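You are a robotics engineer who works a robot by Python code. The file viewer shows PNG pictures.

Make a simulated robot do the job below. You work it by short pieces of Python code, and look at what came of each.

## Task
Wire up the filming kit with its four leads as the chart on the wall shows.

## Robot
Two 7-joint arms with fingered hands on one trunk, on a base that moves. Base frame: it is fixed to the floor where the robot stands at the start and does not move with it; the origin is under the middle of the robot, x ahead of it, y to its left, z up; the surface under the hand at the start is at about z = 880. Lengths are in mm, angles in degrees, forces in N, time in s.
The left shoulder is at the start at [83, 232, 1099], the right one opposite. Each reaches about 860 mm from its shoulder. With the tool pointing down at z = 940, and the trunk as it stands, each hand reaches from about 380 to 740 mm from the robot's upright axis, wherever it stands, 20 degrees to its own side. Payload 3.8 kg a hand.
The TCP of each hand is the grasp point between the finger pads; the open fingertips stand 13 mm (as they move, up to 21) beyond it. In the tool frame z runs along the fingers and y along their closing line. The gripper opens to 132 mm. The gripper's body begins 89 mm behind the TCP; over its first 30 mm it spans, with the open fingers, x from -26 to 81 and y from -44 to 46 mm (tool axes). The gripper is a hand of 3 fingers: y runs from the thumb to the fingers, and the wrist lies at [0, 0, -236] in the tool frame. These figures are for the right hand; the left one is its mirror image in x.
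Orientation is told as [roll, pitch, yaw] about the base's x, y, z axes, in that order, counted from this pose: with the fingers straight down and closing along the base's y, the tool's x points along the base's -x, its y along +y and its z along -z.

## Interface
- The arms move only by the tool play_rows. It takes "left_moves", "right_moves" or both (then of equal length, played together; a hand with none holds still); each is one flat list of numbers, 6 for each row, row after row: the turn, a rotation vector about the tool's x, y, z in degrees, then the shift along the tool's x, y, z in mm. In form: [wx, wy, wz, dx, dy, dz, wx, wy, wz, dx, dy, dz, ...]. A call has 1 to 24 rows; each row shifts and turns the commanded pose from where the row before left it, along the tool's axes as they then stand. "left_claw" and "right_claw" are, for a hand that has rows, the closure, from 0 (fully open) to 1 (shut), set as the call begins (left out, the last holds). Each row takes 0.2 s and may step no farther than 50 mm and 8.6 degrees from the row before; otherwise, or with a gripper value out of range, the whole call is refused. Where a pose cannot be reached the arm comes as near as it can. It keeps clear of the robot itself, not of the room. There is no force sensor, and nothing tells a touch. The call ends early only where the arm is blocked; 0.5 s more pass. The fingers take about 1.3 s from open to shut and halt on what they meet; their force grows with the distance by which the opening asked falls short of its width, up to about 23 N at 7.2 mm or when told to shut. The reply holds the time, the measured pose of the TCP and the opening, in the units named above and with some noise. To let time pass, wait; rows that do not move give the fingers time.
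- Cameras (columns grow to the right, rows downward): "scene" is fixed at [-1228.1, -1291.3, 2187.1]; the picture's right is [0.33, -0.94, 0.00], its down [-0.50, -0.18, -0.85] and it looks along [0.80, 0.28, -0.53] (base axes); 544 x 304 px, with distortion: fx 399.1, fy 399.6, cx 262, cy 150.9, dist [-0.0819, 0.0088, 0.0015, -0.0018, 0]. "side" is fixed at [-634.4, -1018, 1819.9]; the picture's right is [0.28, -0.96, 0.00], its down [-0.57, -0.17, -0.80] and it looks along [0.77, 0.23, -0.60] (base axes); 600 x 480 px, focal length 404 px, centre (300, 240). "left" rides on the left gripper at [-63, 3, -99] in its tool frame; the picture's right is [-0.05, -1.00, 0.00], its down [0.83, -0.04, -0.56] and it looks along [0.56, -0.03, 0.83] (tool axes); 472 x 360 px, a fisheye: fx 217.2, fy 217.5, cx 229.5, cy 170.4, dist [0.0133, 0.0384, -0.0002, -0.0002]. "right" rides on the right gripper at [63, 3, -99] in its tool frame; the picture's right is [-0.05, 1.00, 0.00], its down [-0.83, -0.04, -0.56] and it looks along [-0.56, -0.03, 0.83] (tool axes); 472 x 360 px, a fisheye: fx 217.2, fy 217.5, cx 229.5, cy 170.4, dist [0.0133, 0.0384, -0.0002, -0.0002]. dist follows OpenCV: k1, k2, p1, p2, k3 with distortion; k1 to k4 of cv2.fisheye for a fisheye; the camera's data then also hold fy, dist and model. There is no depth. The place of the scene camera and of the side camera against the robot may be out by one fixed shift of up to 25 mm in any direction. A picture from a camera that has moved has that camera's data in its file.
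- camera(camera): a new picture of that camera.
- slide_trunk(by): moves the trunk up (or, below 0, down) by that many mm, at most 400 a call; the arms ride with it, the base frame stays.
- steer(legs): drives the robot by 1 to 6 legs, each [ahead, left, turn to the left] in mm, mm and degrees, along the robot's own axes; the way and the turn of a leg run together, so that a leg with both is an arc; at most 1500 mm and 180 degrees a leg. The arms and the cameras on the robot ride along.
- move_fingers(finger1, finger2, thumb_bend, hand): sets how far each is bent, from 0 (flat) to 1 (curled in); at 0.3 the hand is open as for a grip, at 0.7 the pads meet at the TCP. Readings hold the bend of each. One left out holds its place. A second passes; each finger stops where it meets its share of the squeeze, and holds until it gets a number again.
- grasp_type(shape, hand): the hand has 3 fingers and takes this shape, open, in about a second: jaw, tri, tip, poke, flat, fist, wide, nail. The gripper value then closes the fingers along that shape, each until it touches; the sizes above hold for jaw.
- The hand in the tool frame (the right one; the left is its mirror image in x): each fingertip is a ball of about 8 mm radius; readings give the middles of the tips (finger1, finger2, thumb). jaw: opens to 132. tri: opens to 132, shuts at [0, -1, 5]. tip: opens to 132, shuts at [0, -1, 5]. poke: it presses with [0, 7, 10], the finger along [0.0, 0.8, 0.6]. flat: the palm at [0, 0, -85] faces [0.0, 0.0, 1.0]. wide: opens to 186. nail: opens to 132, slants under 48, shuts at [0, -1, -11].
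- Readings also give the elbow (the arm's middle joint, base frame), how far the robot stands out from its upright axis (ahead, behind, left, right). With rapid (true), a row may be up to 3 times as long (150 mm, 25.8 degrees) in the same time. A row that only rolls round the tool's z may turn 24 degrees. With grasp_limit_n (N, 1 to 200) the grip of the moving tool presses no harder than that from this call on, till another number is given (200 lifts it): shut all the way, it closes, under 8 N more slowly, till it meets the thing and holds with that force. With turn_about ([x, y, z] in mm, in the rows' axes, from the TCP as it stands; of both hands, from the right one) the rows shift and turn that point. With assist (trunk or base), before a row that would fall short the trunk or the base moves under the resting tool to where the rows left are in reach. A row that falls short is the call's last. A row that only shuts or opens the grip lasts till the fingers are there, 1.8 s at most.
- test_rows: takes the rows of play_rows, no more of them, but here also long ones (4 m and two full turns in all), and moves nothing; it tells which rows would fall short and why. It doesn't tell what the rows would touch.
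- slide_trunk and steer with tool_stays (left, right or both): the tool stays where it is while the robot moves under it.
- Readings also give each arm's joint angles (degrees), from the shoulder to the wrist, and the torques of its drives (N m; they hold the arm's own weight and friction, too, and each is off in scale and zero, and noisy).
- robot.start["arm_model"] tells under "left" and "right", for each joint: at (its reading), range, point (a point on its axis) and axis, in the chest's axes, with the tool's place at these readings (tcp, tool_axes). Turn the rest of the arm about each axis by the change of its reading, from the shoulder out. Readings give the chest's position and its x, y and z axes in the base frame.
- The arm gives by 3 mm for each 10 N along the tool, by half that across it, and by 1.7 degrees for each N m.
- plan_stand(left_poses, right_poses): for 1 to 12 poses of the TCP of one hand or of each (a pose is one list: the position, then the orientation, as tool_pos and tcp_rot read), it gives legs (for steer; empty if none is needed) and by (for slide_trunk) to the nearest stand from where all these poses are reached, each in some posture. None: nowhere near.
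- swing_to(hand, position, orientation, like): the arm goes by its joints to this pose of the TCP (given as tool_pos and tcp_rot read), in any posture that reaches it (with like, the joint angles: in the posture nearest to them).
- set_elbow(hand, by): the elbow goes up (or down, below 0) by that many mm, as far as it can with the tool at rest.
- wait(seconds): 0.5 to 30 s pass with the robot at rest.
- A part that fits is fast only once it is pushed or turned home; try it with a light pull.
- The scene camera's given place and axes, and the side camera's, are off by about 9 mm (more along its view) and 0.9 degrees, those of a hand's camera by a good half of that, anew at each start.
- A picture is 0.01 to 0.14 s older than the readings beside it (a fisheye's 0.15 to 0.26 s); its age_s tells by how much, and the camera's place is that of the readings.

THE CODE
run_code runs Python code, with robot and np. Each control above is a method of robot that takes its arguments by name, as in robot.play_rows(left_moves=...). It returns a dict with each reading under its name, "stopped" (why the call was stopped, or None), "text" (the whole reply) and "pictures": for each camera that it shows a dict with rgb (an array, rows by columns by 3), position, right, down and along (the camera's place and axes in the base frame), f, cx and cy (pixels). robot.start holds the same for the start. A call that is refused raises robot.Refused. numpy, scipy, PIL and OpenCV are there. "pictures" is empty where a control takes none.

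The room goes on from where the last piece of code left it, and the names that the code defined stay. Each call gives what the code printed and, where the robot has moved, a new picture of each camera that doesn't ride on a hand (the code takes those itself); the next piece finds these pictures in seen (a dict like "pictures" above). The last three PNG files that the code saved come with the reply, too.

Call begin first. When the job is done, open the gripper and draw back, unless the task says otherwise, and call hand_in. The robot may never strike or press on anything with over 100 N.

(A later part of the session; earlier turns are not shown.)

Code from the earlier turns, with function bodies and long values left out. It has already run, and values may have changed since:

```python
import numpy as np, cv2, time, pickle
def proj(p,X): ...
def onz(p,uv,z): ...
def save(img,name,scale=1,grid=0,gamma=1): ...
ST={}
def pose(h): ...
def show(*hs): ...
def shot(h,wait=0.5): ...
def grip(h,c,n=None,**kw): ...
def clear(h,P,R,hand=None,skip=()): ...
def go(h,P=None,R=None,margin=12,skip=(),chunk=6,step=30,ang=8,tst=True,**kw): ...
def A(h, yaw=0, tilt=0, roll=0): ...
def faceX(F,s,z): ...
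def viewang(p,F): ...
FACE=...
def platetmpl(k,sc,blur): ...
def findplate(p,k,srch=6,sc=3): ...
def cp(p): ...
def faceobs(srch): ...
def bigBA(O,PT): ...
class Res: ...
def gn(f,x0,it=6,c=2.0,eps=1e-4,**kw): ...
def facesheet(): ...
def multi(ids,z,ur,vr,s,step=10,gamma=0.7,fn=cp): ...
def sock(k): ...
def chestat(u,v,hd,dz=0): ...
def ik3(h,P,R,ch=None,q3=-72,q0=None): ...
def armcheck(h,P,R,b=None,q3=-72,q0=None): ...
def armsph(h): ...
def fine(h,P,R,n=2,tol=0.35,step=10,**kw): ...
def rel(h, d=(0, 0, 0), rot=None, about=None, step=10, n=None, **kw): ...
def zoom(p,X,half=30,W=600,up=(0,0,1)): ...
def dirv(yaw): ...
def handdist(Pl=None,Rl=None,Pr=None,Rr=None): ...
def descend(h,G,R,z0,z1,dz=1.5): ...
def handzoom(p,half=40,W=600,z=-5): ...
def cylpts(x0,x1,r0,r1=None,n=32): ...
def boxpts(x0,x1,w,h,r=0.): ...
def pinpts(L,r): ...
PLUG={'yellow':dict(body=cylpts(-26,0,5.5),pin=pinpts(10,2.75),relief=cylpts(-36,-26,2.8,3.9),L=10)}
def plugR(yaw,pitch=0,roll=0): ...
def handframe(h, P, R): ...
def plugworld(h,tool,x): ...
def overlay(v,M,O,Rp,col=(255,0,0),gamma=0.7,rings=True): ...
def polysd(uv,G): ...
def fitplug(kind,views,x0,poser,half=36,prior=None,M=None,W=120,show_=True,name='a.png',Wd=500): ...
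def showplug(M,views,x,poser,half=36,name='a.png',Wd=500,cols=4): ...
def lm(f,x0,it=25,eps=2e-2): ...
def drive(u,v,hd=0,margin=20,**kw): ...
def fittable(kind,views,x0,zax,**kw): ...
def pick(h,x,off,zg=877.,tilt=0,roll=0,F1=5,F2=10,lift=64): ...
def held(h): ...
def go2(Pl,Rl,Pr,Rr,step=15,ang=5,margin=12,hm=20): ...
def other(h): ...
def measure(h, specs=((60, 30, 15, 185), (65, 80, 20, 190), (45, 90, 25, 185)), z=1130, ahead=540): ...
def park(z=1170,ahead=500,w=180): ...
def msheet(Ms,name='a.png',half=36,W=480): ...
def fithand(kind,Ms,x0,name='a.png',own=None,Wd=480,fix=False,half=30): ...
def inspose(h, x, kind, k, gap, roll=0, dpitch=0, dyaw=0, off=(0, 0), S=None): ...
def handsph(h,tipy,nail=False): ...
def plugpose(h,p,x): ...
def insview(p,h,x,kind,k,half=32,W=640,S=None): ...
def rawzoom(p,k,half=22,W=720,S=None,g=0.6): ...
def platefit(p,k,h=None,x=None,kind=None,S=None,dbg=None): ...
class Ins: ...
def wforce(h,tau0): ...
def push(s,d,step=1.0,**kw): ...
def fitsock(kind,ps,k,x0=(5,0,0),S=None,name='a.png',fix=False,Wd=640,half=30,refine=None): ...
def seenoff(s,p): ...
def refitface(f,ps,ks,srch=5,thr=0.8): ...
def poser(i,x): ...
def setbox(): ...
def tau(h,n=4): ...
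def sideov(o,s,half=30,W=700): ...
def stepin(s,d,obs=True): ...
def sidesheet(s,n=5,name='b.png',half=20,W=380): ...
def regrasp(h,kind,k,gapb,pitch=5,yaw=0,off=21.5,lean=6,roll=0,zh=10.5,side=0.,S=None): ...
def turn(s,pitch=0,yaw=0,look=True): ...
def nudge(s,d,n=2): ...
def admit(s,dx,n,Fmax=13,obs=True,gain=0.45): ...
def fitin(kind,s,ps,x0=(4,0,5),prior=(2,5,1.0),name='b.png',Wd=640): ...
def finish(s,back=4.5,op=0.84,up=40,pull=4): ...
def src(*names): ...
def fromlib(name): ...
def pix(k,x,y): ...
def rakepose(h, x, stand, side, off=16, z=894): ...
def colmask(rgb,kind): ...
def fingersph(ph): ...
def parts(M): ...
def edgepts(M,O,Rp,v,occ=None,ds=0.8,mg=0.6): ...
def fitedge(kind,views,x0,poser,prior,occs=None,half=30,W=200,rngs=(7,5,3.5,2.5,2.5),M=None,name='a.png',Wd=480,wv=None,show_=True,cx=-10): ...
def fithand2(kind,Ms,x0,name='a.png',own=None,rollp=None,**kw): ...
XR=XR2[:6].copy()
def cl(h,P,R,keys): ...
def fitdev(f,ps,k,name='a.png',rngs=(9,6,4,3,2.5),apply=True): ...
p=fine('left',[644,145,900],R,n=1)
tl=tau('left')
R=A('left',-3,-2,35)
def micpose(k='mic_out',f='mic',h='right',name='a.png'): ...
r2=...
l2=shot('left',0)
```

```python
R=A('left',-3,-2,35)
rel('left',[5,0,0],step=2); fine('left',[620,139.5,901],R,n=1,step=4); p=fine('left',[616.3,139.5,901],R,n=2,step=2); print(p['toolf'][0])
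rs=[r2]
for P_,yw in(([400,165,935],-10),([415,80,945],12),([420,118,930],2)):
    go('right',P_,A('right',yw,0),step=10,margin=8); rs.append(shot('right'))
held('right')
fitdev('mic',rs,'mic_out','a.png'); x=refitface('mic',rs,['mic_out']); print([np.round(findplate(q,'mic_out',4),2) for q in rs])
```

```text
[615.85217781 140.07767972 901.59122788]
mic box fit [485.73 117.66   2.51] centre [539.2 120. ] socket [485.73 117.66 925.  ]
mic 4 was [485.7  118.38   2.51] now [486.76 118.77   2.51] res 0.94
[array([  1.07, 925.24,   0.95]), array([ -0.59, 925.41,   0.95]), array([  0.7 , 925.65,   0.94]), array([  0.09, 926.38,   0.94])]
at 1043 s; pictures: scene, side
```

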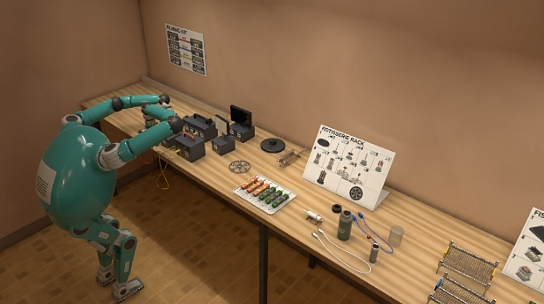

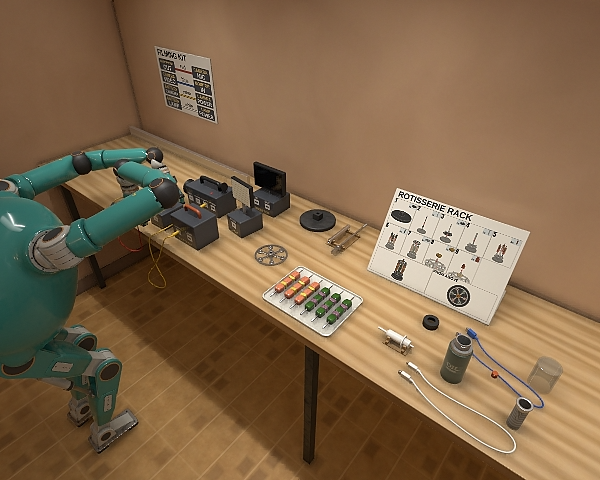

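```python
FACE['mic'].update(u=487.0,v=118.7); setbox()
def ownfit(kind,ps,x0,prior=(0.5,1,0.3,3,2,0.02),name='a.png',**kw):
    h=ps[0]['hand']; x=fitedge(kind,ps,x0[:6],lambda i,x:plugworld(h,ps[i]['toolf'],x),prior,[fingersph(q) for q in ps],name=name,**kw)
    print('own',x.round(2),'tip',(x[:3]+plugR(*x[3:6])@[PLUG[kind]['L'],0,0]).round(2),'was',(x0[:3]+plugR(*x0[3:6])@[PLUG[kind]['L'],0,0]).round(2)); return x
xr=ownfit('red',rs,XR)
I=Ins('right',XR,'red','mic_out'); P,R=I.target(8); print(handdist(None,None,*I.target(-14)),clear('right',*I.target(-14),skip=('table',)))
go('right',P,R,step=8,margin=8); I.look(); I.to(5); I.tau0=tau('right'); I.look(); tl=tau('left')
save(np.hstack([rawzoom(I.log[-1],'mic_out',24,640),insview(I.log[-1],'right',XR,'red','mic_out')]),'b.png')
```

```text
own [21.53 -2.47  7.45 -2.78  3.33  0.  ] tip [35.49 -3.15  8.26] was [34.92 -2.59  7.07]
66.3 (1.1, 'mic', [-12, 31, -16])
tip(depth,left,up): est [-9.31 -0.13  0.27] seen [-9.31 -0.13  0.27] read [-9.5   0.17  0.02] plate [-0.3 -0.4] rms 6 vis 0.88 open 3.8
tip(depth,left,up): est [-4.9   0.05  0.12] seen [-4.91  0.11  0.11] read [-4.74  1.02  0.27] plate [-0.91  0.29] rms 6 vis 0.79 open 3.8
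tip(depth,left,up): est [-4.87  0.09  0.13] seen [-4.86  0.13  0.1 ] read [-4.73  0.97  0.23] plate [-0.85  0.24] rms 7 vis 0.79 open 3.8
at 1055 s; pictures: scene, side, a.png, b.png
```

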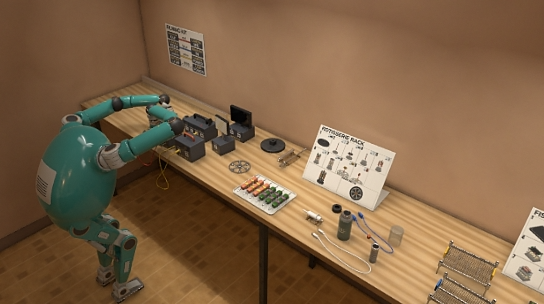

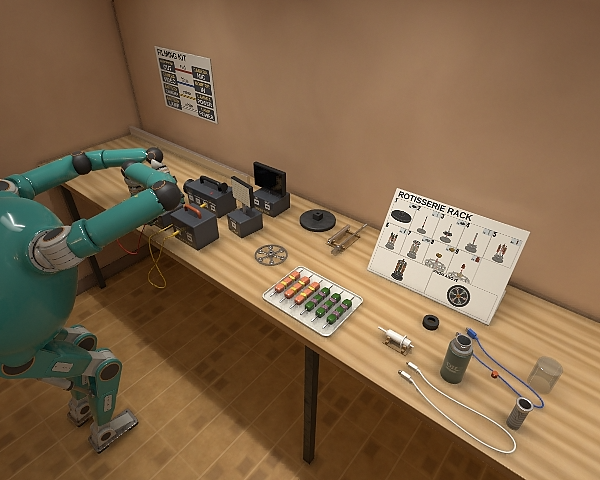

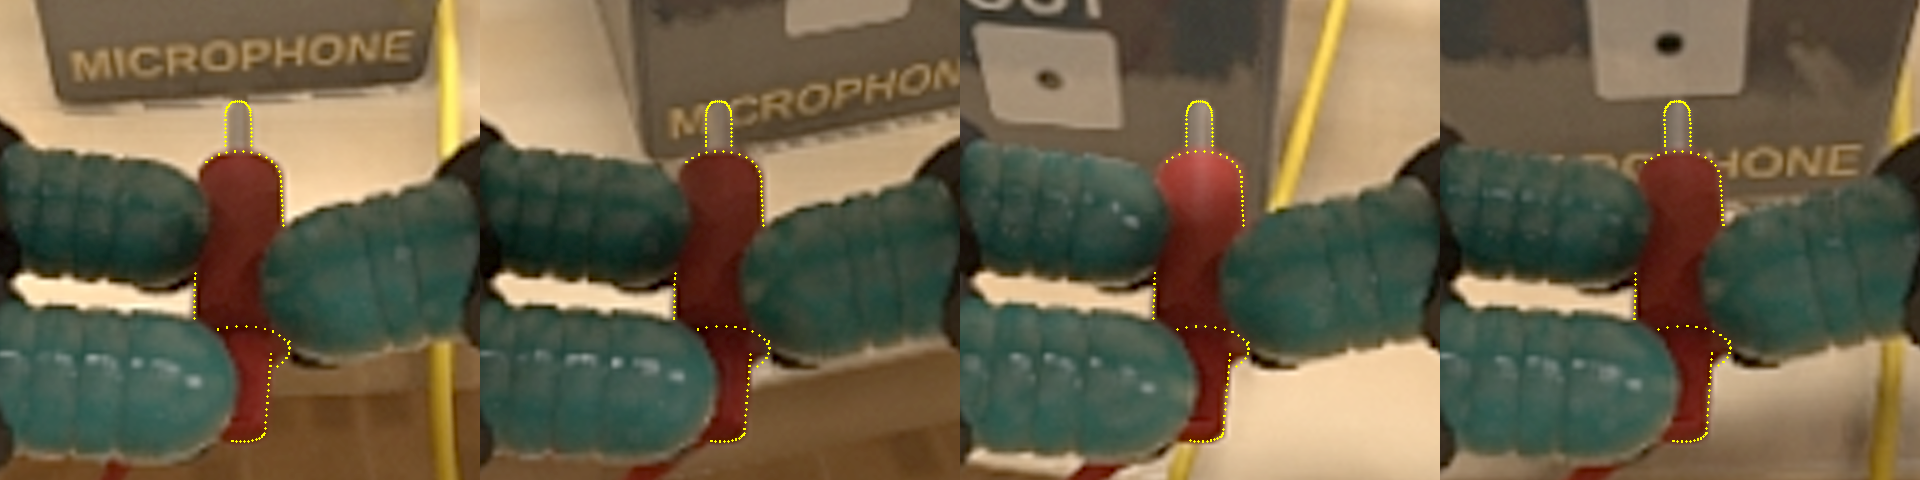

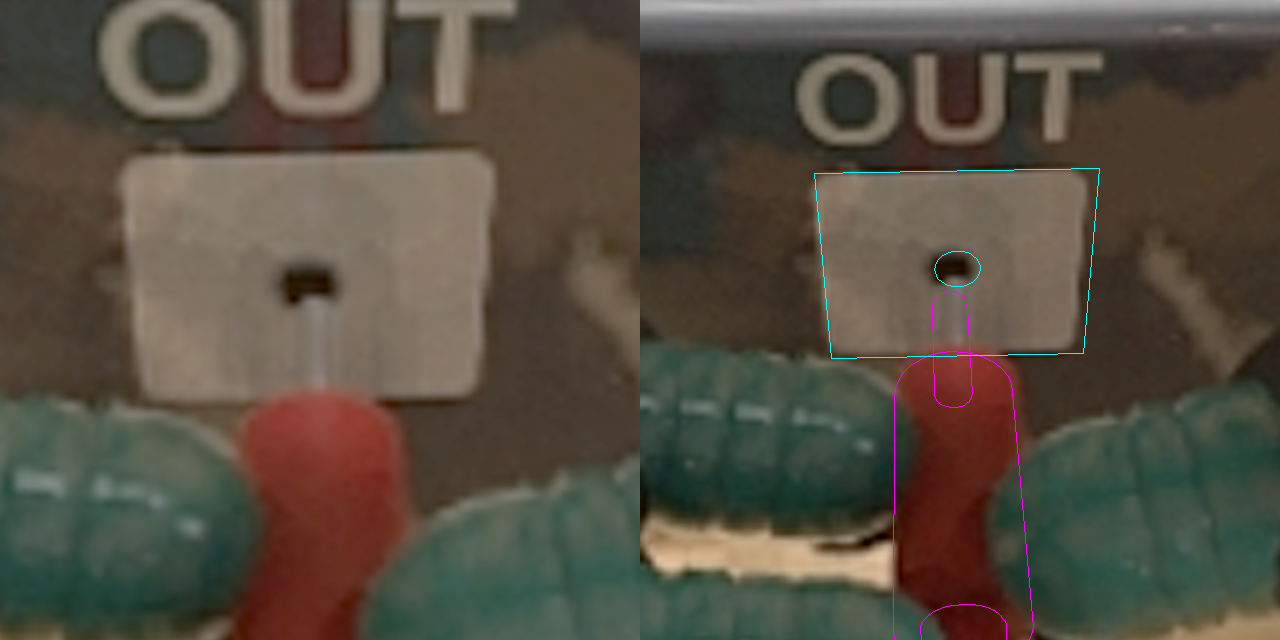

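```python
xr=ownfit('red',rs,np.array([20.9,-2.47,8.1,-2.78,3.3,0]),prior=(0.05,1,0.3,3,2,0.02),show_=False)
I.x=xr; I.to(4); I.to(2.0); I.tau0=tau('right')
admit(I,1.0,6,Fmax=5,obs=False); I.sheet(4,'a.png',20,480); print('left feels',wforce('left',tl).round(1))
```

```text
own [20.91 -2.37  8.05 -2.73  2.11  0.  ] tip [34.89 -3.04  8.56] was [34.86 -3.15  8.91]
tip(depth,left,up): est [-3.75  0.59  0.12] seen [-3.47  0.73 -0.04] read [-3.41  1.47  0.01] plate [-0.74  0.11] rms 5 vis 0.81 open 3.8
tip(depth,left,up): est [-2.01 -0.29 -0.04] seen [-1.87 -0.24 -0.11] read [-1.86  0.96 -0.12] plate [-1.2  0. ] rms 5 vis 0.77 open 3.8
tip(depth,left,up): est [-1.01 -0.26 -0.02] seen [-1.91 -0.16 -0.08] read [-1.92  0.99 -0.11] plate [-1.15 -0.04] rms 6 vis 0.78 open 3.8
   step [1.   0.03 0.02] F [-0.  -0.1 -0.1]
tip(depth,left,up): est [-0.01 -0.24  0.02] seen [-0.19 -0.16 -0.44] read [ 0.02 -0.9  -0.21] plate [0.74 0.41] rms 6 vis 0.72 open 3.8
   step [1.   0.02 0.04] F [-0.1  0.  -0.3]
tip(depth,left,up): est [ 0.99 -0.24  0.16] seen [ 0.75 -0.12  0.23] read [1.32 0.64 0.82] plate [-0.77  1.12] rms 5 vis 0.68 open 3.8
   step [ 1.   -0.    0.13] F [ 0.  -0.2  0. ]
tip(depth,left,up): est [ 1.99 -0.16  0.14] seen [ 2.66 -0.1  -0.41] read [ 2.06 -0.32 -1.05] plate [ 0.22 -1.19] rms 6 vis 0.70 open 3.3
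   step [ 1.    0.08 -0.02] F [ 1.4 -0.2 -0.4]
tip(depth,left,up): est [ 2.99 -0.07  0.31] seen [ 2.75 -0.6   0.78] read [ 3.07 -0.12  1.11] plate [-0.48  0.64] rms 5 vis 0.61 open 3.1
   step [1.   0.09 0.17] F [ 1.7 -0.8  0.6]
tip(depth,left,up): est [3.99 0.3  0.03] seen [ 4.07 -0.05  0.19] read [3.93 0.26 0.04] plate [-0.31 -0.29] rms 6 vis 0.62 open 3.1
   step [ 1.    0.37 -0.27] F [ 3.  -0.1 -0.1]
left feels [-0.7  0.2  0.2]
at 1074 s; pictures: scene, side, a.png
```

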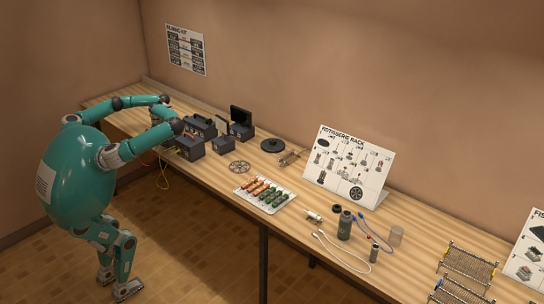

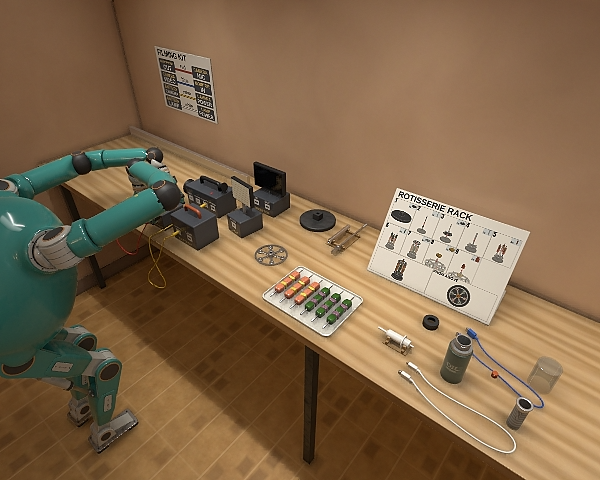

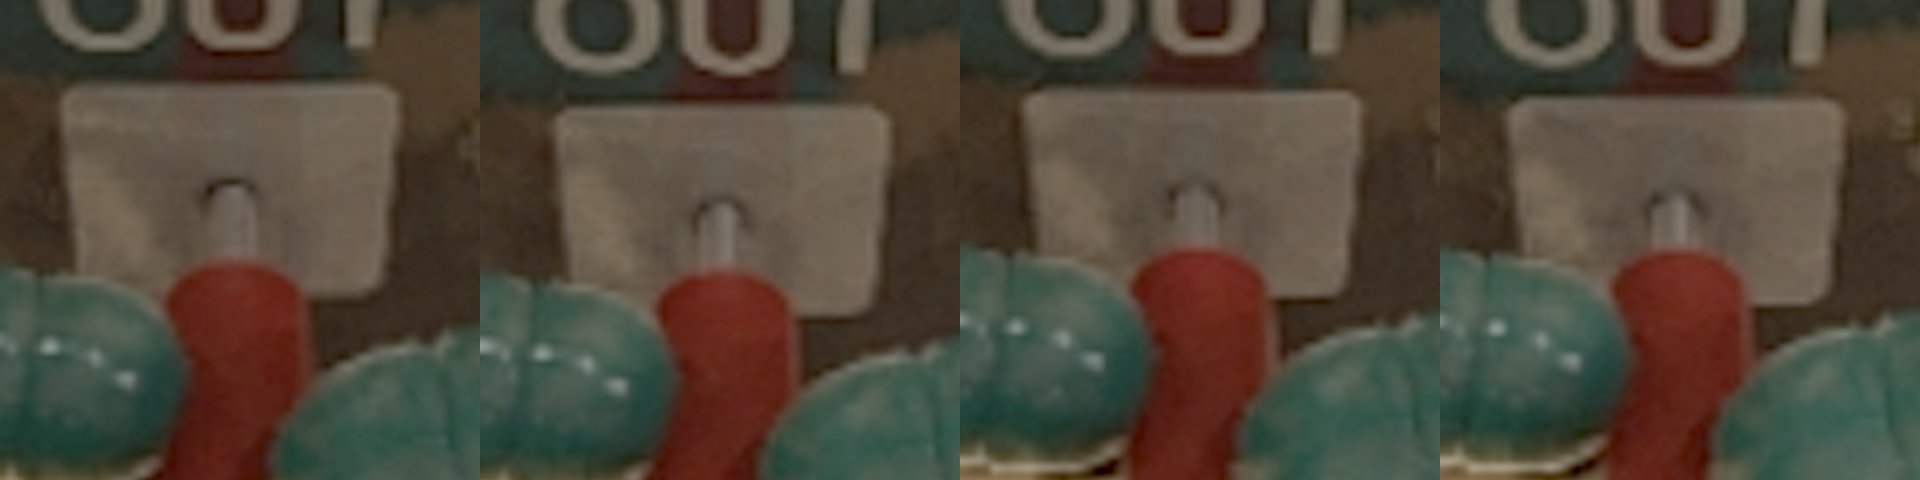

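```python
admit(I,1.2,4,Fmax=7,obs=False); I.sheet(4,'a.png',20,480); print('left feels',wforce('left',tl).round(1)); x_=ownfit('red',[I.log[-1]],I.x,name='b.png')
```

```text
tip(depth,left,up): est [5.19 0.34 0.08] seen [4.12 0.39 0.07] read [ 4.    0.74 -0.06] plate [-0.34 -0.24] rms 6 vis 0.63 open 3.0
   step [1.2  0.04 0.05] F [3.1 0.6 0. ]
tip(depth,left,up): est [6.39 0.09 0.08] seen [6.01 0.37 0.01] read [ 5.7   1.24 -0.32] plate [-0.86 -0.63] rms 6 vis 0.58 open 3.0
   step [ 1.2  -0.25 -0.  ] F [2.6 0.2 0. ]
tip(depth,left,up): est [7.59 0.   0.07] seen [ 6.51 -0.28  1.41] read [6.17 0.95 1.05] plate [-1.23 -0.7 ] rms 5 vis 0.52 open 3.0
   step [ 1.2  -0.08 -0.01] F [ 2.7 -0.5  0.7]
tip(depth,left,up): est [ 8.79  0.23 -0.22] seen [ 7.64 -0.13 -0.05] read [ 7.58 -0.35 -0.11] plate [ 0.23 -0.11] rms 6 vis 0.50 open 3.0
   step [ 1.2   0.22 -0.29] F [ 4.  -0.4 -0.2]
left feels [-0.6  0.2  0.1]
own [20.69 -2.14  7.9  -2.17  3.14  0.  ] tip [34.66 -2.67  8.67] was [34.89 -3.04  8.56]
at 1084 s; pictures: scene, side, a.png, b.png
```

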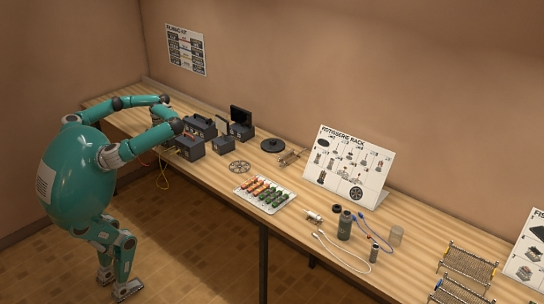

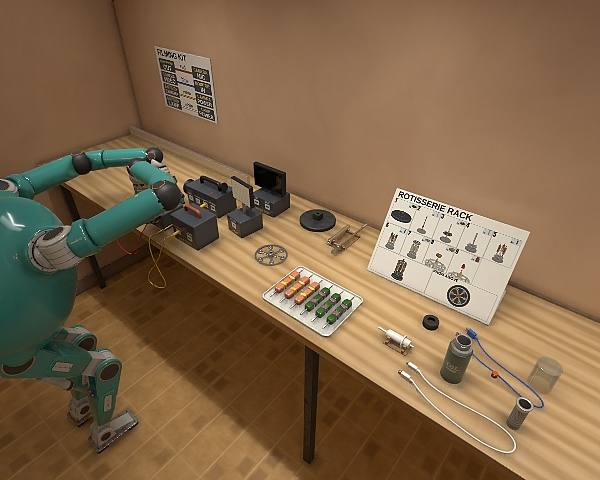

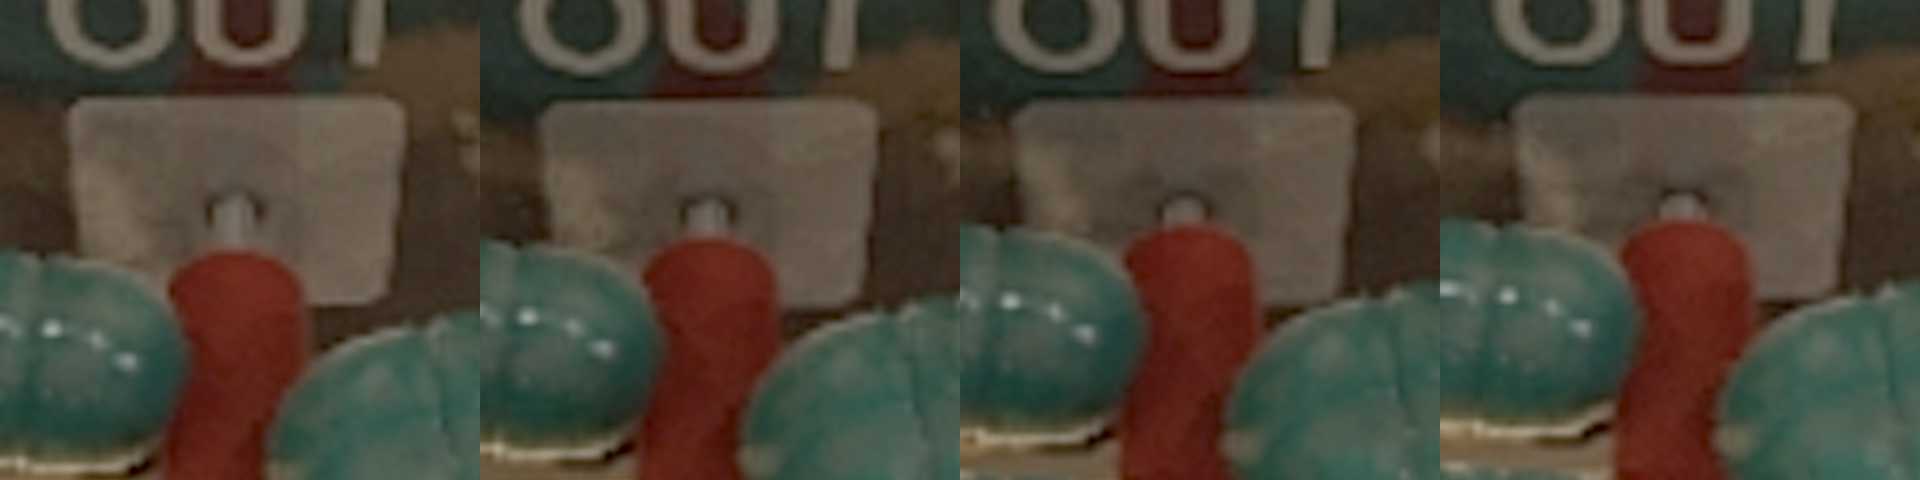

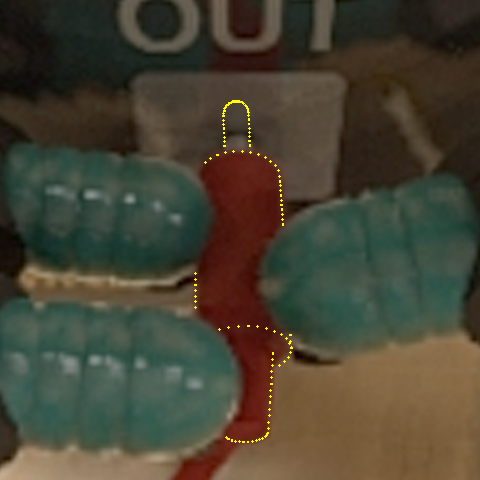

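```python
admit(I,1.2,3,Fmax=6.5,obs=False); I.sheet(4,'a.png',20,480); print('left feels',wforce('left',tl).round(1)); x_=ownfit('red',[I.log[-1]],I.x,name='b.png')
```

```text
tip(depth,left,up): est [ 9.99  0.38 -0.14] seen [7.36 0.36 0.73] read [ 6.62  0.89 -0.02] plate [-0.51 -1.49] rms 7 vis 0.54 open 3.0
   step [1.2  0.16 0.08] F [5.  0.3 0.1]
tip(depth,left,up): est [11.19  0.26 -0.17] seen [7.93 0.25 0.69] read [ 7.22  0.73 -0.03] plate [-0.47 -1.44] rms 7 vis 0.52 open 3.0
   step [ 1.2  -0.12 -0.03] F [ 6.2  0.1 -0.2]
tip(depth,left,up): est [12.39  0.23 -0.07] seen [9.05 0.05 0.63] read [ 9.13 -0.72  0.7 ] plate [0.77 0.15] rms 6 vis 0.43 open 3.0
   step [ 1.2  -0.04  0.1 ] F [ 8.1 -0.4  0.1]
left feels [-1.5 -0.   0.5]
own [20.22 -2.    7.8  -1.83  3.05  0.  ] tip [34.19 -2.44  8.54] was [34.89 -3.04  8.56]
at 1092 s; pictures: scene, side, a.png, b.png
```

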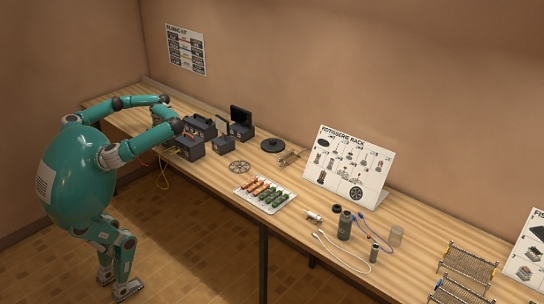

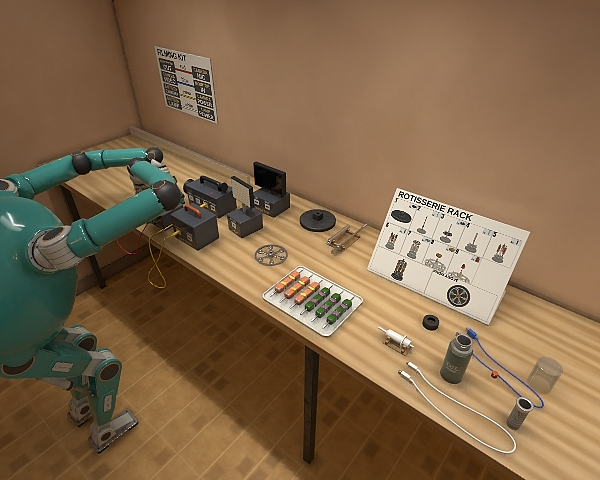

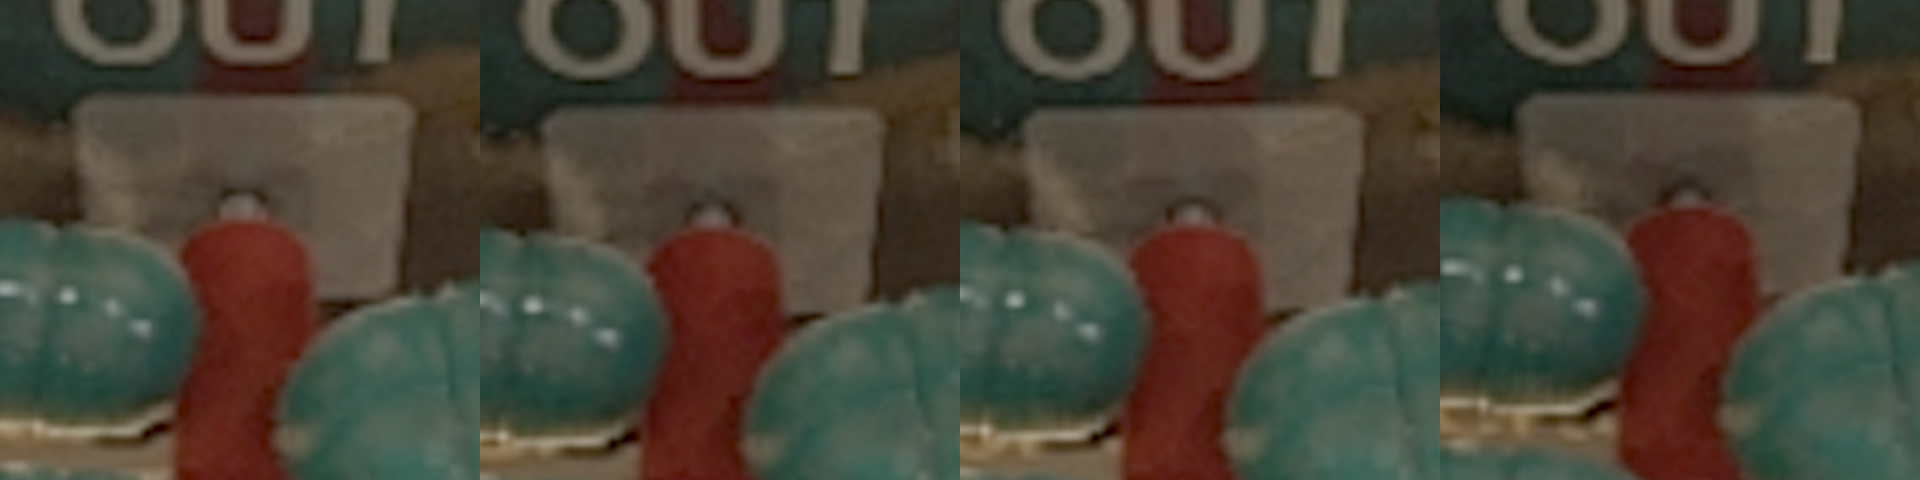

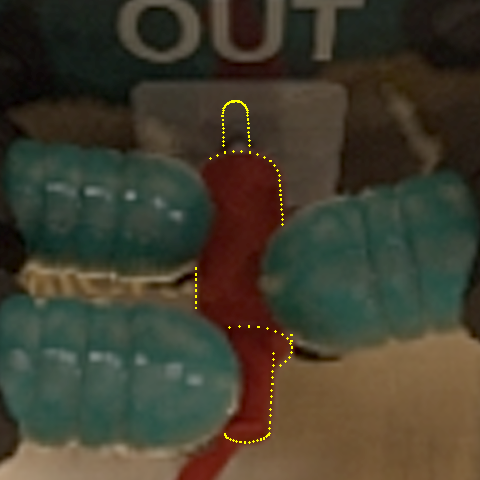

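```python
print(I.nudge((-3.3,0,0)).round(1)); grip('right',0.85); I.look(False); a=I.log[-1]
xs=fitin('red',I,[a],x0=(7.7,0,0),prior=(2,5,1.0),name='b.png'); print('in socket',xs)
def fitin2(kind,s,ps,x0=(7,0,0),prior=(2,5,1.0),name='b.png',**kw):
    S0,yaw=s.S; L=PLUG[kind]['L']; offs=[seenoff(s,p) for p in ps]; M=dict(PLUG[kind]); M.pop('pin'); M.pop('_eq',None)
    def poser(i,x):
        Rp=plugR(yaw+x[1],x[2]); return S0+offs[i]+[0,0,-0.2]-Rp@[L-x[0],0,0],Rp
    return fitedge(kind,ps,x0,poser,prior,[fingersph(q) for q in ps],M=M,name=name,**kw)
print(fitin2('red',I,[a],xs,name='c.png',Wd=640))
```

```text
[1.8 0.3 0.3]
tip(depth,left,up): est [ 9.09  0.23 -0.07] seen [9.57 0.22 0.53] read [ 9.68 -0.31  0.65] plate [0.53 0.23] rms 6 vis 0.57 open 19.2
in socket [ 9.0504408  -1.1059202  -0.51623765]
[ 8.52988525 -1.0122708   0.1940773 ]
at 1097 s; pictures: scene, side, b.png, c.png
```

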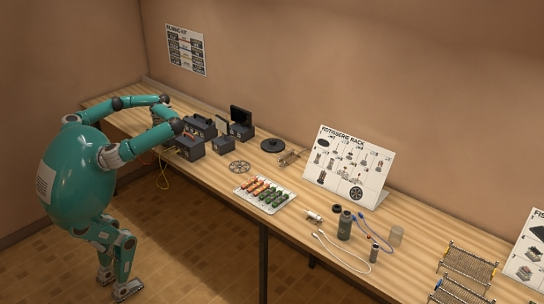

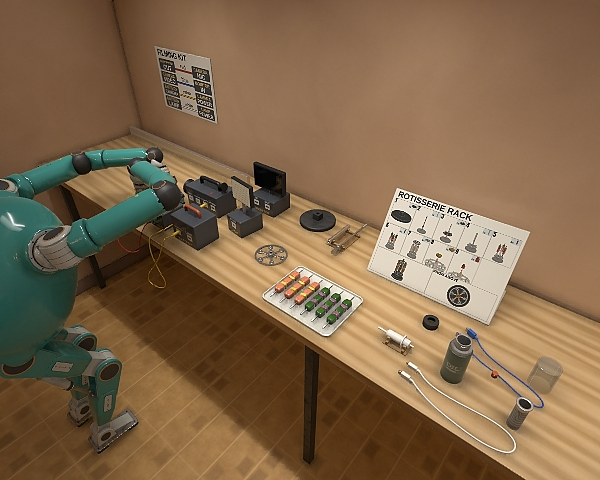

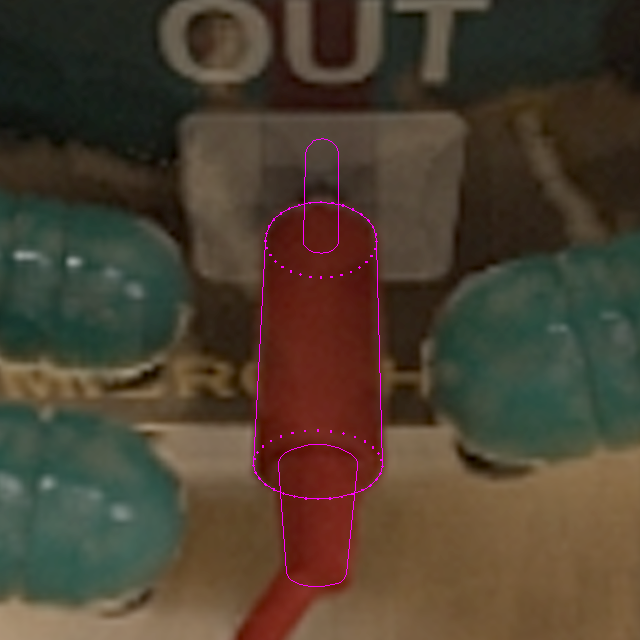

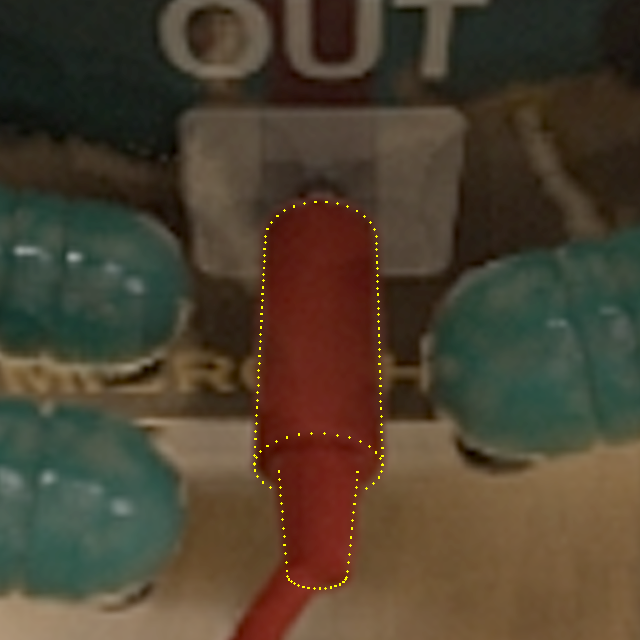

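```python
def regrip(I,depth,pitch=0,yaw=0,off=22.,lean=4,roll=0,zh=10.8,ys=None):
    h=I.h; L=PLUG[I.kind]['L']; P,R,x=regrasp(h,I.kind,I.k,L-depth,pitch,yaw,off,lean,roll,zh,S=I.S)
    if ys is not None: P=P-(R@A(h).T)[:,1]*(ys-x[1]); x[1]=ys
    print('clear when home',clear(h,P+dirv(I.S[1])*(L-depth),R,hand=(11.,True),skip=('table',)))
    J=Ins(h,x,I.kind,I.k,roll,pitch,yaw); J.S=I.S; J.look(); J.to(-depth,step=1.5); J.to(-depth,step=1.5); J.tau0=tau(h)
    grip(h,1.0,grasp_limit_n=6); J.look(False); print(wforce(h,J.tau0).round(1))
    grip(h,1.0,grasp_limit_n=200); J.look(False); print(wforce(h,J.tau0).round(1),ST[h+'_fingertips']); return J
J=regrip(I,8.5,0,-1,ys=-2.0); J.sheet(4,'a.png',26,480)
x_=ownfit('red',[J.log[-1]],J.x,name='b.png')
```

```text
clear when home (0.8, 'mic', [-12, 32, -16])
tip(depth,left,up): est [10.6   1.3   0.24] seen [10.6   1.3   0.24] read [10.7   0.78  0.34] plate [0.52 0.21] rms 6 vis 0.55 open 19.2
tip(depth,left,up): est [ 8.47  0.3  -0.42] seen [ 8.62  0.35 -0.61] read [ 9.09  0.76 -0.08] plate [-0.44  0.92] rms 7 vis 0.63 open 19.2
tip(depth,left,up): est [ 7.74 -0.18 -0.49] seen [ 7.23 -0.16 -0.22] read [ 7.15 -0.75 -0.28] plate [ 0.6  -0.11] rms 7 vis 0.65 open 19.2
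tip(depth,left,up): est [ 7.74 -0.18 -0.49] seen [ 7.16 -0.29 -0.13] read [ 7.02 -1.05 -0.25] plate [ 0.77 -0.24] rms 7 vis 0.54 open 4.9
[ 0.6  0.7 -0.3]
tip(depth,left,up): est [ 7.74 -0.18 -0.49] seen [ 7.13 -0.15 -0.1 ] read [ 6.99 -0.88 -0.23] plate [ 0.73 -0.24] rms 7 vis 0.53 open 3.4
[ 1.   0.3 -0. ] [[12.3, 6.2, -11.3], [-12.4, 8.8, -11.4], [-0.3, -14.3, -11.5]]
own [23.01 -1.93  9.8   0.91 -2.99  0.  ] tip [36.99 -1.71  9.07] was [35.97 -2.    8.29]
at 1109 s; pictures: scene, side, a.png, b.png
```

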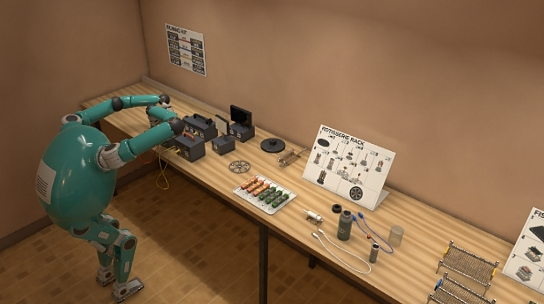

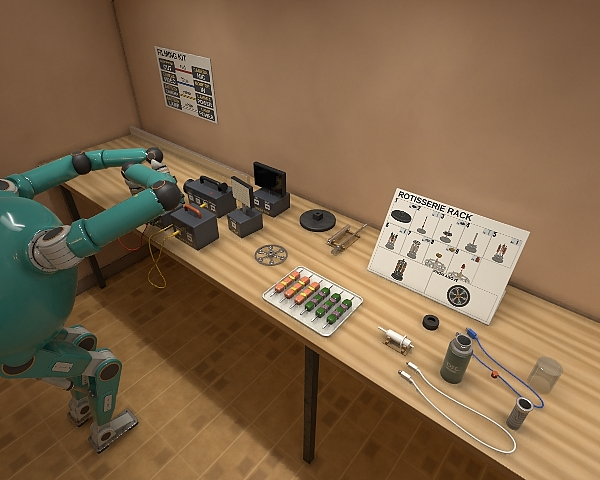

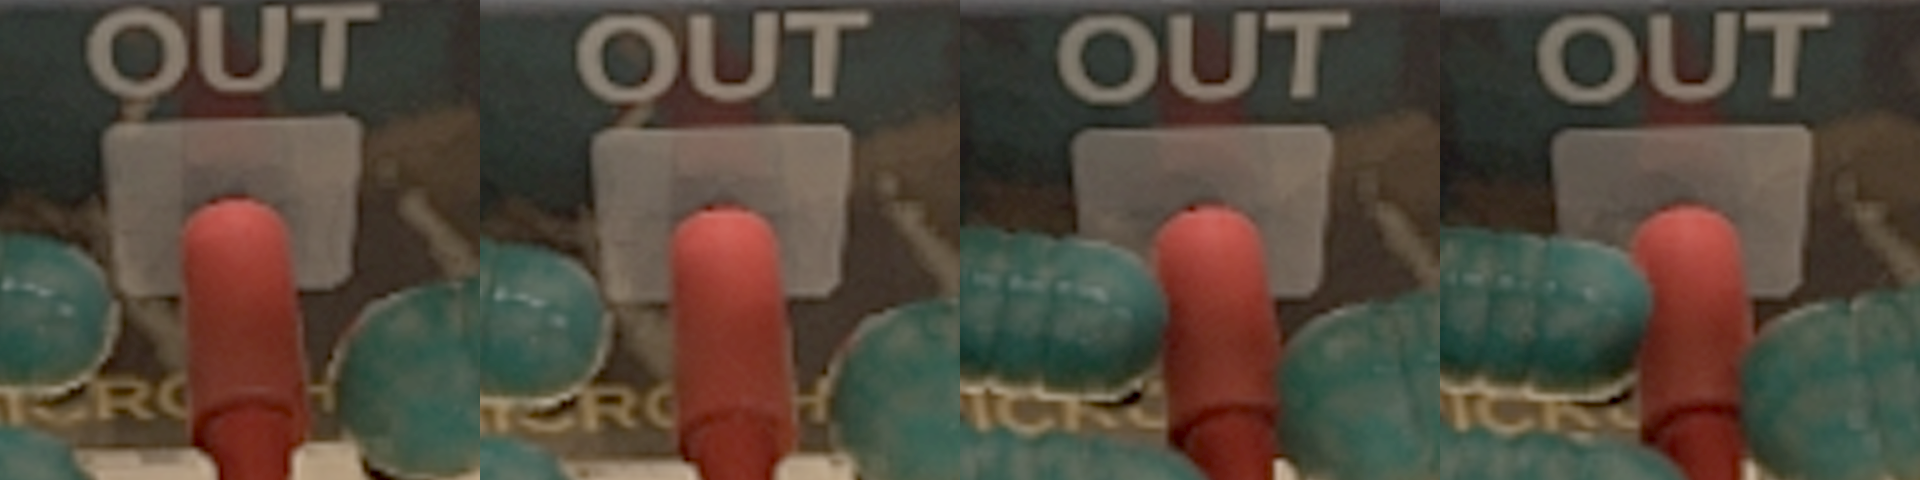

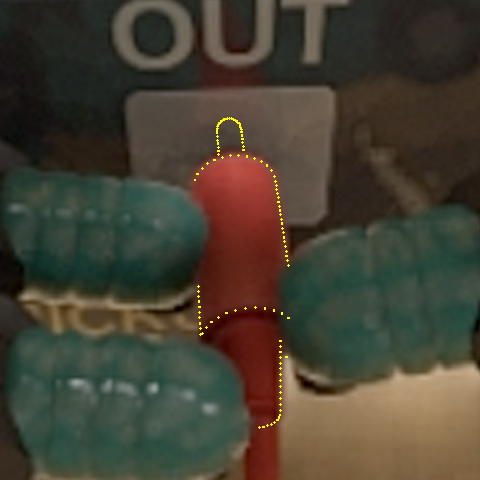

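```python
for i in range(7):
    admit(J,1.3,1,Fmax=16,obs=False); print('      left feels',wforce('left',tl).round(1))
J.sheet(4,'a.png',26,480)
```

```text
tip(depth,left,up): est [ 9.04 -0.32 -0.59] seen [ 7.35 -0.21  0.11] read [ 7.24 -0.92  0.01] plate [ 0.71 -0.19] rms 7 vis 0.52 open 3.4
   step [ 1.3  -0.14 -0.1 ] F [ 4.   0.4 -1. ]
      left feels [-0.7  0.1  0.2]
tip(depth,left,up): est [10.34 -0.51 -0.14] seen [ 7.57 -0.04 -0.14] read [ 7.44 -0.77 -0.26] plate [ 0.73 -0.23] rms 7 vis 0.53 open 3.4
   step [ 1.3  -0.19  0.45] F [6.3 0.4 0.3]
      left feels [-1.   0.2  0.5]
tip(depth,left,up): est [11.64 -0.68 -0.3 ] seen [ 8.19 -0.37 -0.09] read [ 8.34 -0.11  0.08] plate [-0.27  0.3 ] rms 7 vis 0.50 open 3.4
   step [ 1.3  -0.17 -0.16] F [ 7.6 -0.4  0.6]
      left feels [-1.3 -0.2  0.2]
tip(depth,left,up): est [12.94 -0.49 -0.55] seen [ 8.62 -0.3  -0.37] read [ 8.84 -0.03 -0.12] plate [-0.29  0.43] rms 8 vis 0.49 open 3.4
   step [ 1.3   0.19 -0.26] F [ 9.1 -0.1 -0.3]
      left feels [-1.7  0.1  0.6]
tip(depth,left,up): est [14.24 -0.47 -0.42] seen [ 9.68 -0.   -1.  ] read [ 9.87  0.26 -0.79] plate [-0.27  0.36] rms 7 vis 0.49 open 3.4
   step [1.3  0.02 0.13] F [10.2  0.7 -0.2]
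      left feels [-1.6  0.   0.5]
tip(depth,left,up): est [15.54 -0.8  -0.32] seen [12.07 -0.36 -0.05] read [12.37 -0.18  0.29] plate [-0.21  0.6 ] rms 6 vis 0.39 open 3.4
   step [ 1.3  -0.33  0.1 ] F [8.2 0.1 0.4]
      left feels [-1.5  0.2  0.7]
tip(depth,left,up): est [16.84 -0.85 -0.51] seen [13.85 -0.65  0.11] read [13.79 -0.32  0.02] plate [-0.33 -0.14] rms 5 vis 0.37 open 3.4
   step [ 1.3  -0.05 -0.19] F [ 9.6 -1.   0.9]
      left feels [-1.7  0.2  1.1]
at 1126 s; pictures: scene, side, a.png
```

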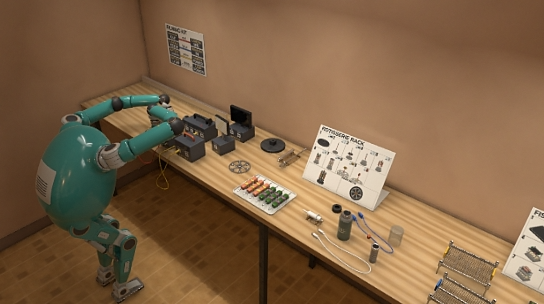

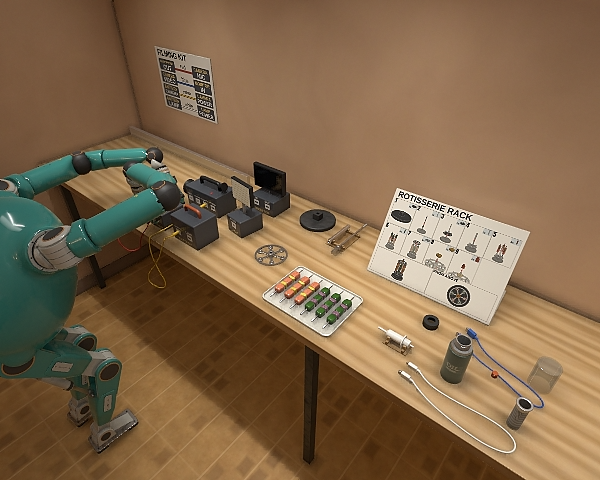

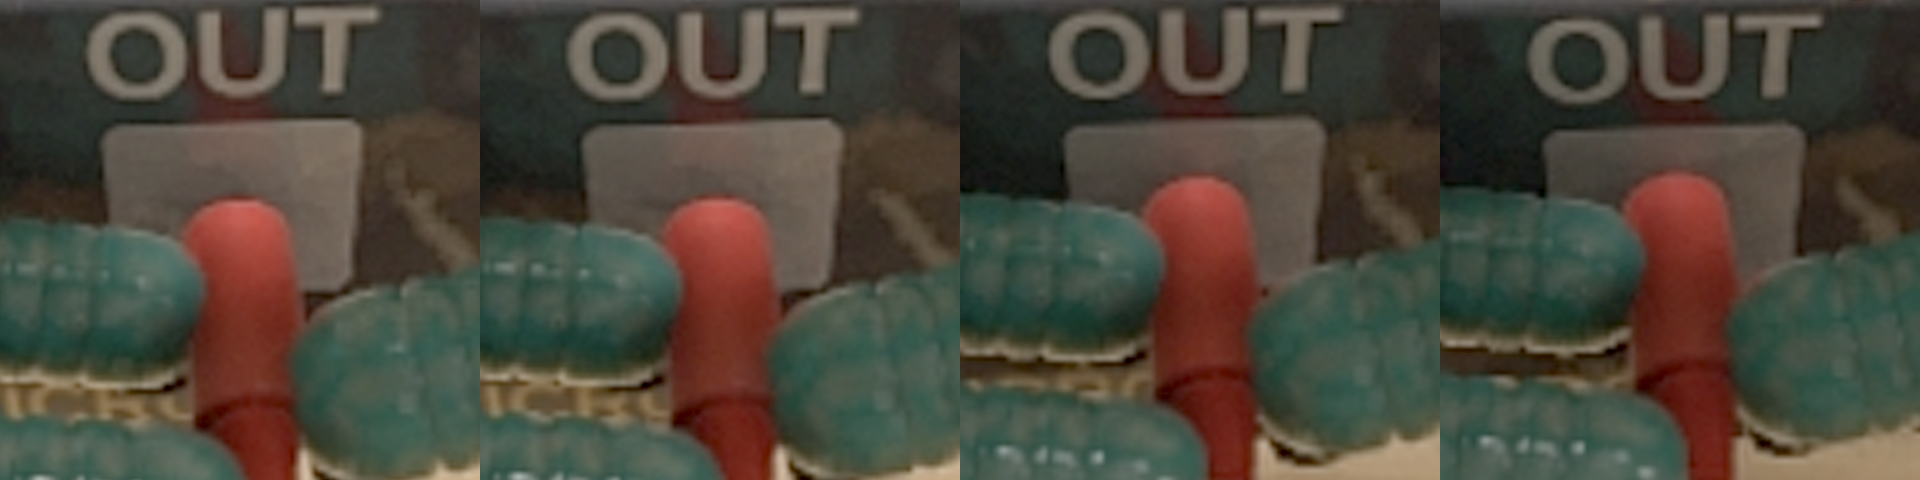

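```python
for i in range(3):
    admit(J,1.1,1,Fmax=14,obs=False); print('      left feels',wforce('left',tl).round(1))
J.sheet(4,'a.png',26,480); print(fitin2('red',J,[J.log[-1]],(14,0,0),name='b.png',Wd=640))
```

```text
tip(depth,left,up): est [17.94 -0.41 -0.91] seen [13.84 -0.46 -0.18] read [13.82 -0.17 -0.22] plate [-0.29 -0.05] rms 6 vis 0.38 open 3.4
   step [ 1.1   0.43 -0.4 ] F [ 9.8 -0.   0. ]
      left feels [-1.8  0.3  1. ]
tip(depth,left,up): est [19.04 -0.41 -0.91] seen [14.1  -0.37 -0.36] read [14.08 -0.01 -0.42] plate [-0.36 -0.09] rms 5 vis 0.37 open 3.4
   step [ 1.1  0.  -0. ] F [12.4  0.2 -0.1]
      left feels [-2.5  0.1  0.8]
tip(depth,left,up): est [20.14 -0.48 -0.86] seen [14.52 -0.32 -0.35] read [14.97 -0.19  0.15] plate [-0.15  0.89] rms 6 vis 0.33 open 3.4
   step [ 1.1  -0.07  0.06] F [12.5  0.1  1.2]
      left feels [-3.9  0.   0.7]
[15.150765    0.09648346  0.77424125]
at 1133 s; pictures: scene, side, a.png, b.png
```

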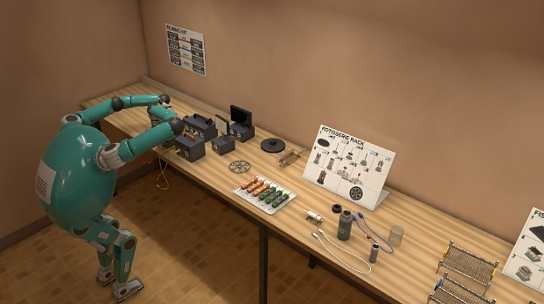

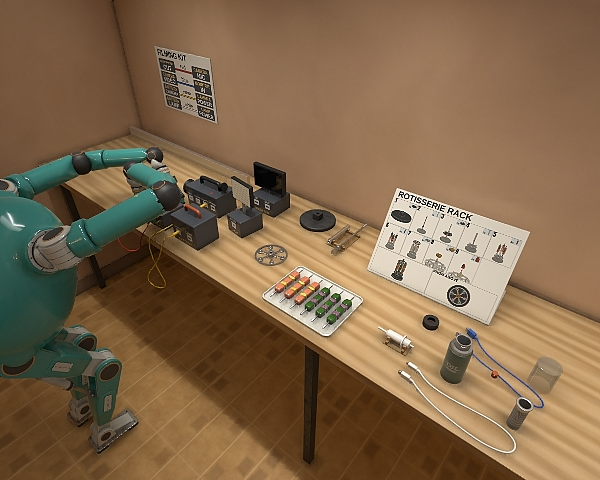

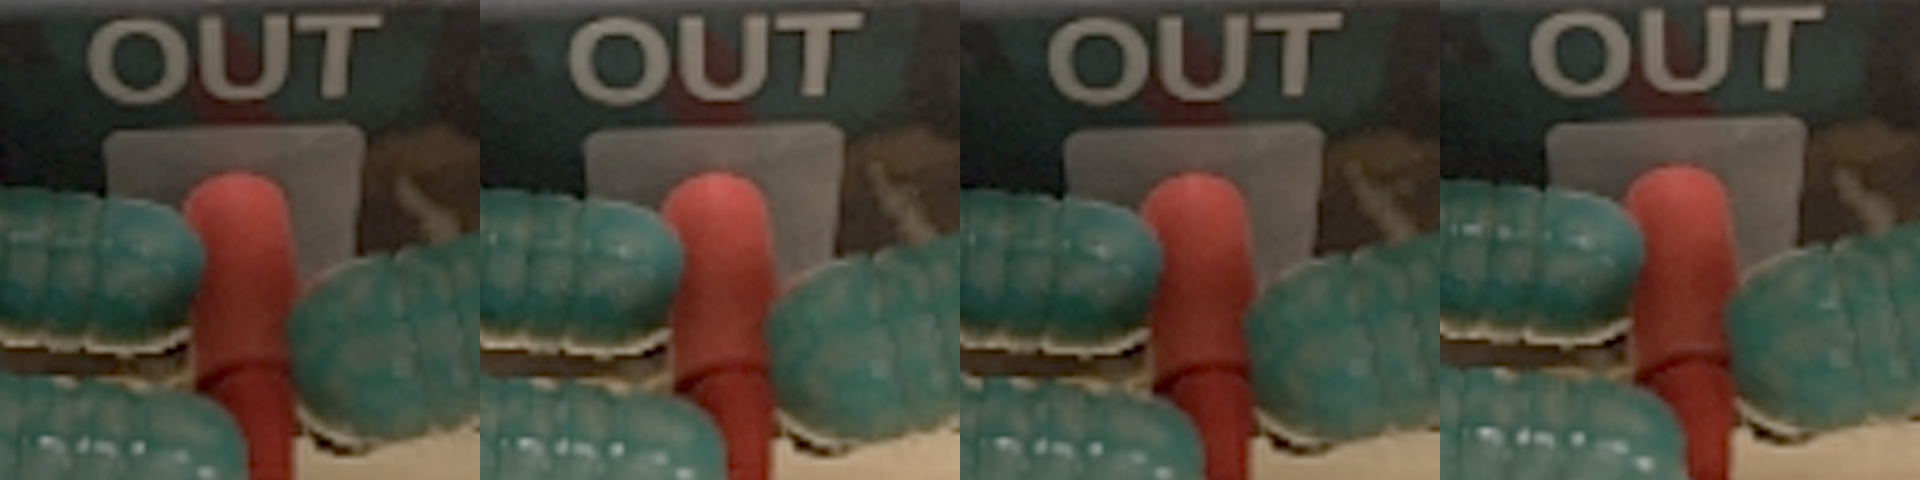

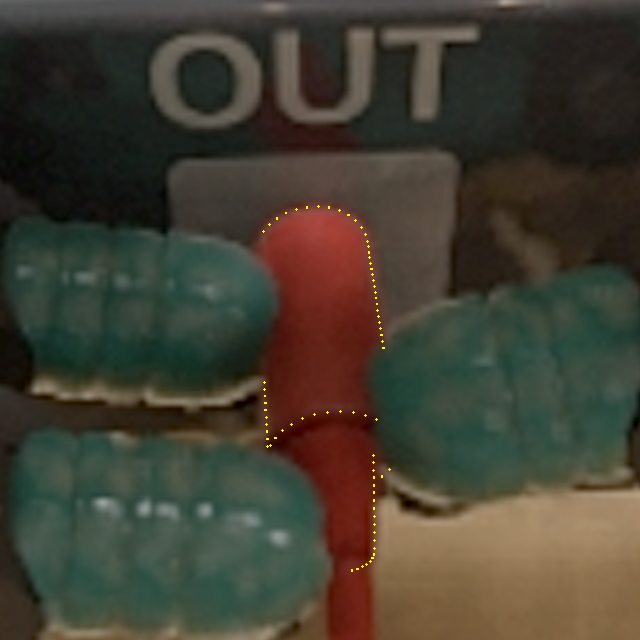

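```python
p=finish(J,back=5,op=0.8,up=40,pull=4)
print(fitin2('red',J,[J.log[-1]],(14.5,0,0),show_=False))
go('right',[400,110,990],A('right',3,5),step=10,margin=8); q=shot('right')
save(np.hstack([rawzoom(p,'mic_out',35,640),rawzoom(q,'mic_out',35,640)]),'a.png'); save(q['rgb'][::-1,::-1],'b.png',2,gamma=0.7)
```

```text
unload [ 2.9 -0.8  1.3]
pull [ 2.1  0.3 -0.3]
pull [-0.1 -1.2 -0.1]
pull [-3.7 -1.4 -0.2]
tip(depth,left,up): est [12.14 -0.48 -0.86] seen [14.07 -0.7  -0.65] read [13.99  0.06 -0.81] plate [-0.75 -0.22] rms 6 vis 0.39 open 3.3
back [ 0.4 -0.2 -0.7]
[15.26236492  0.48218573  0.96242532]
at 1150 s; pictures: scene, side, a.png, b.png
```

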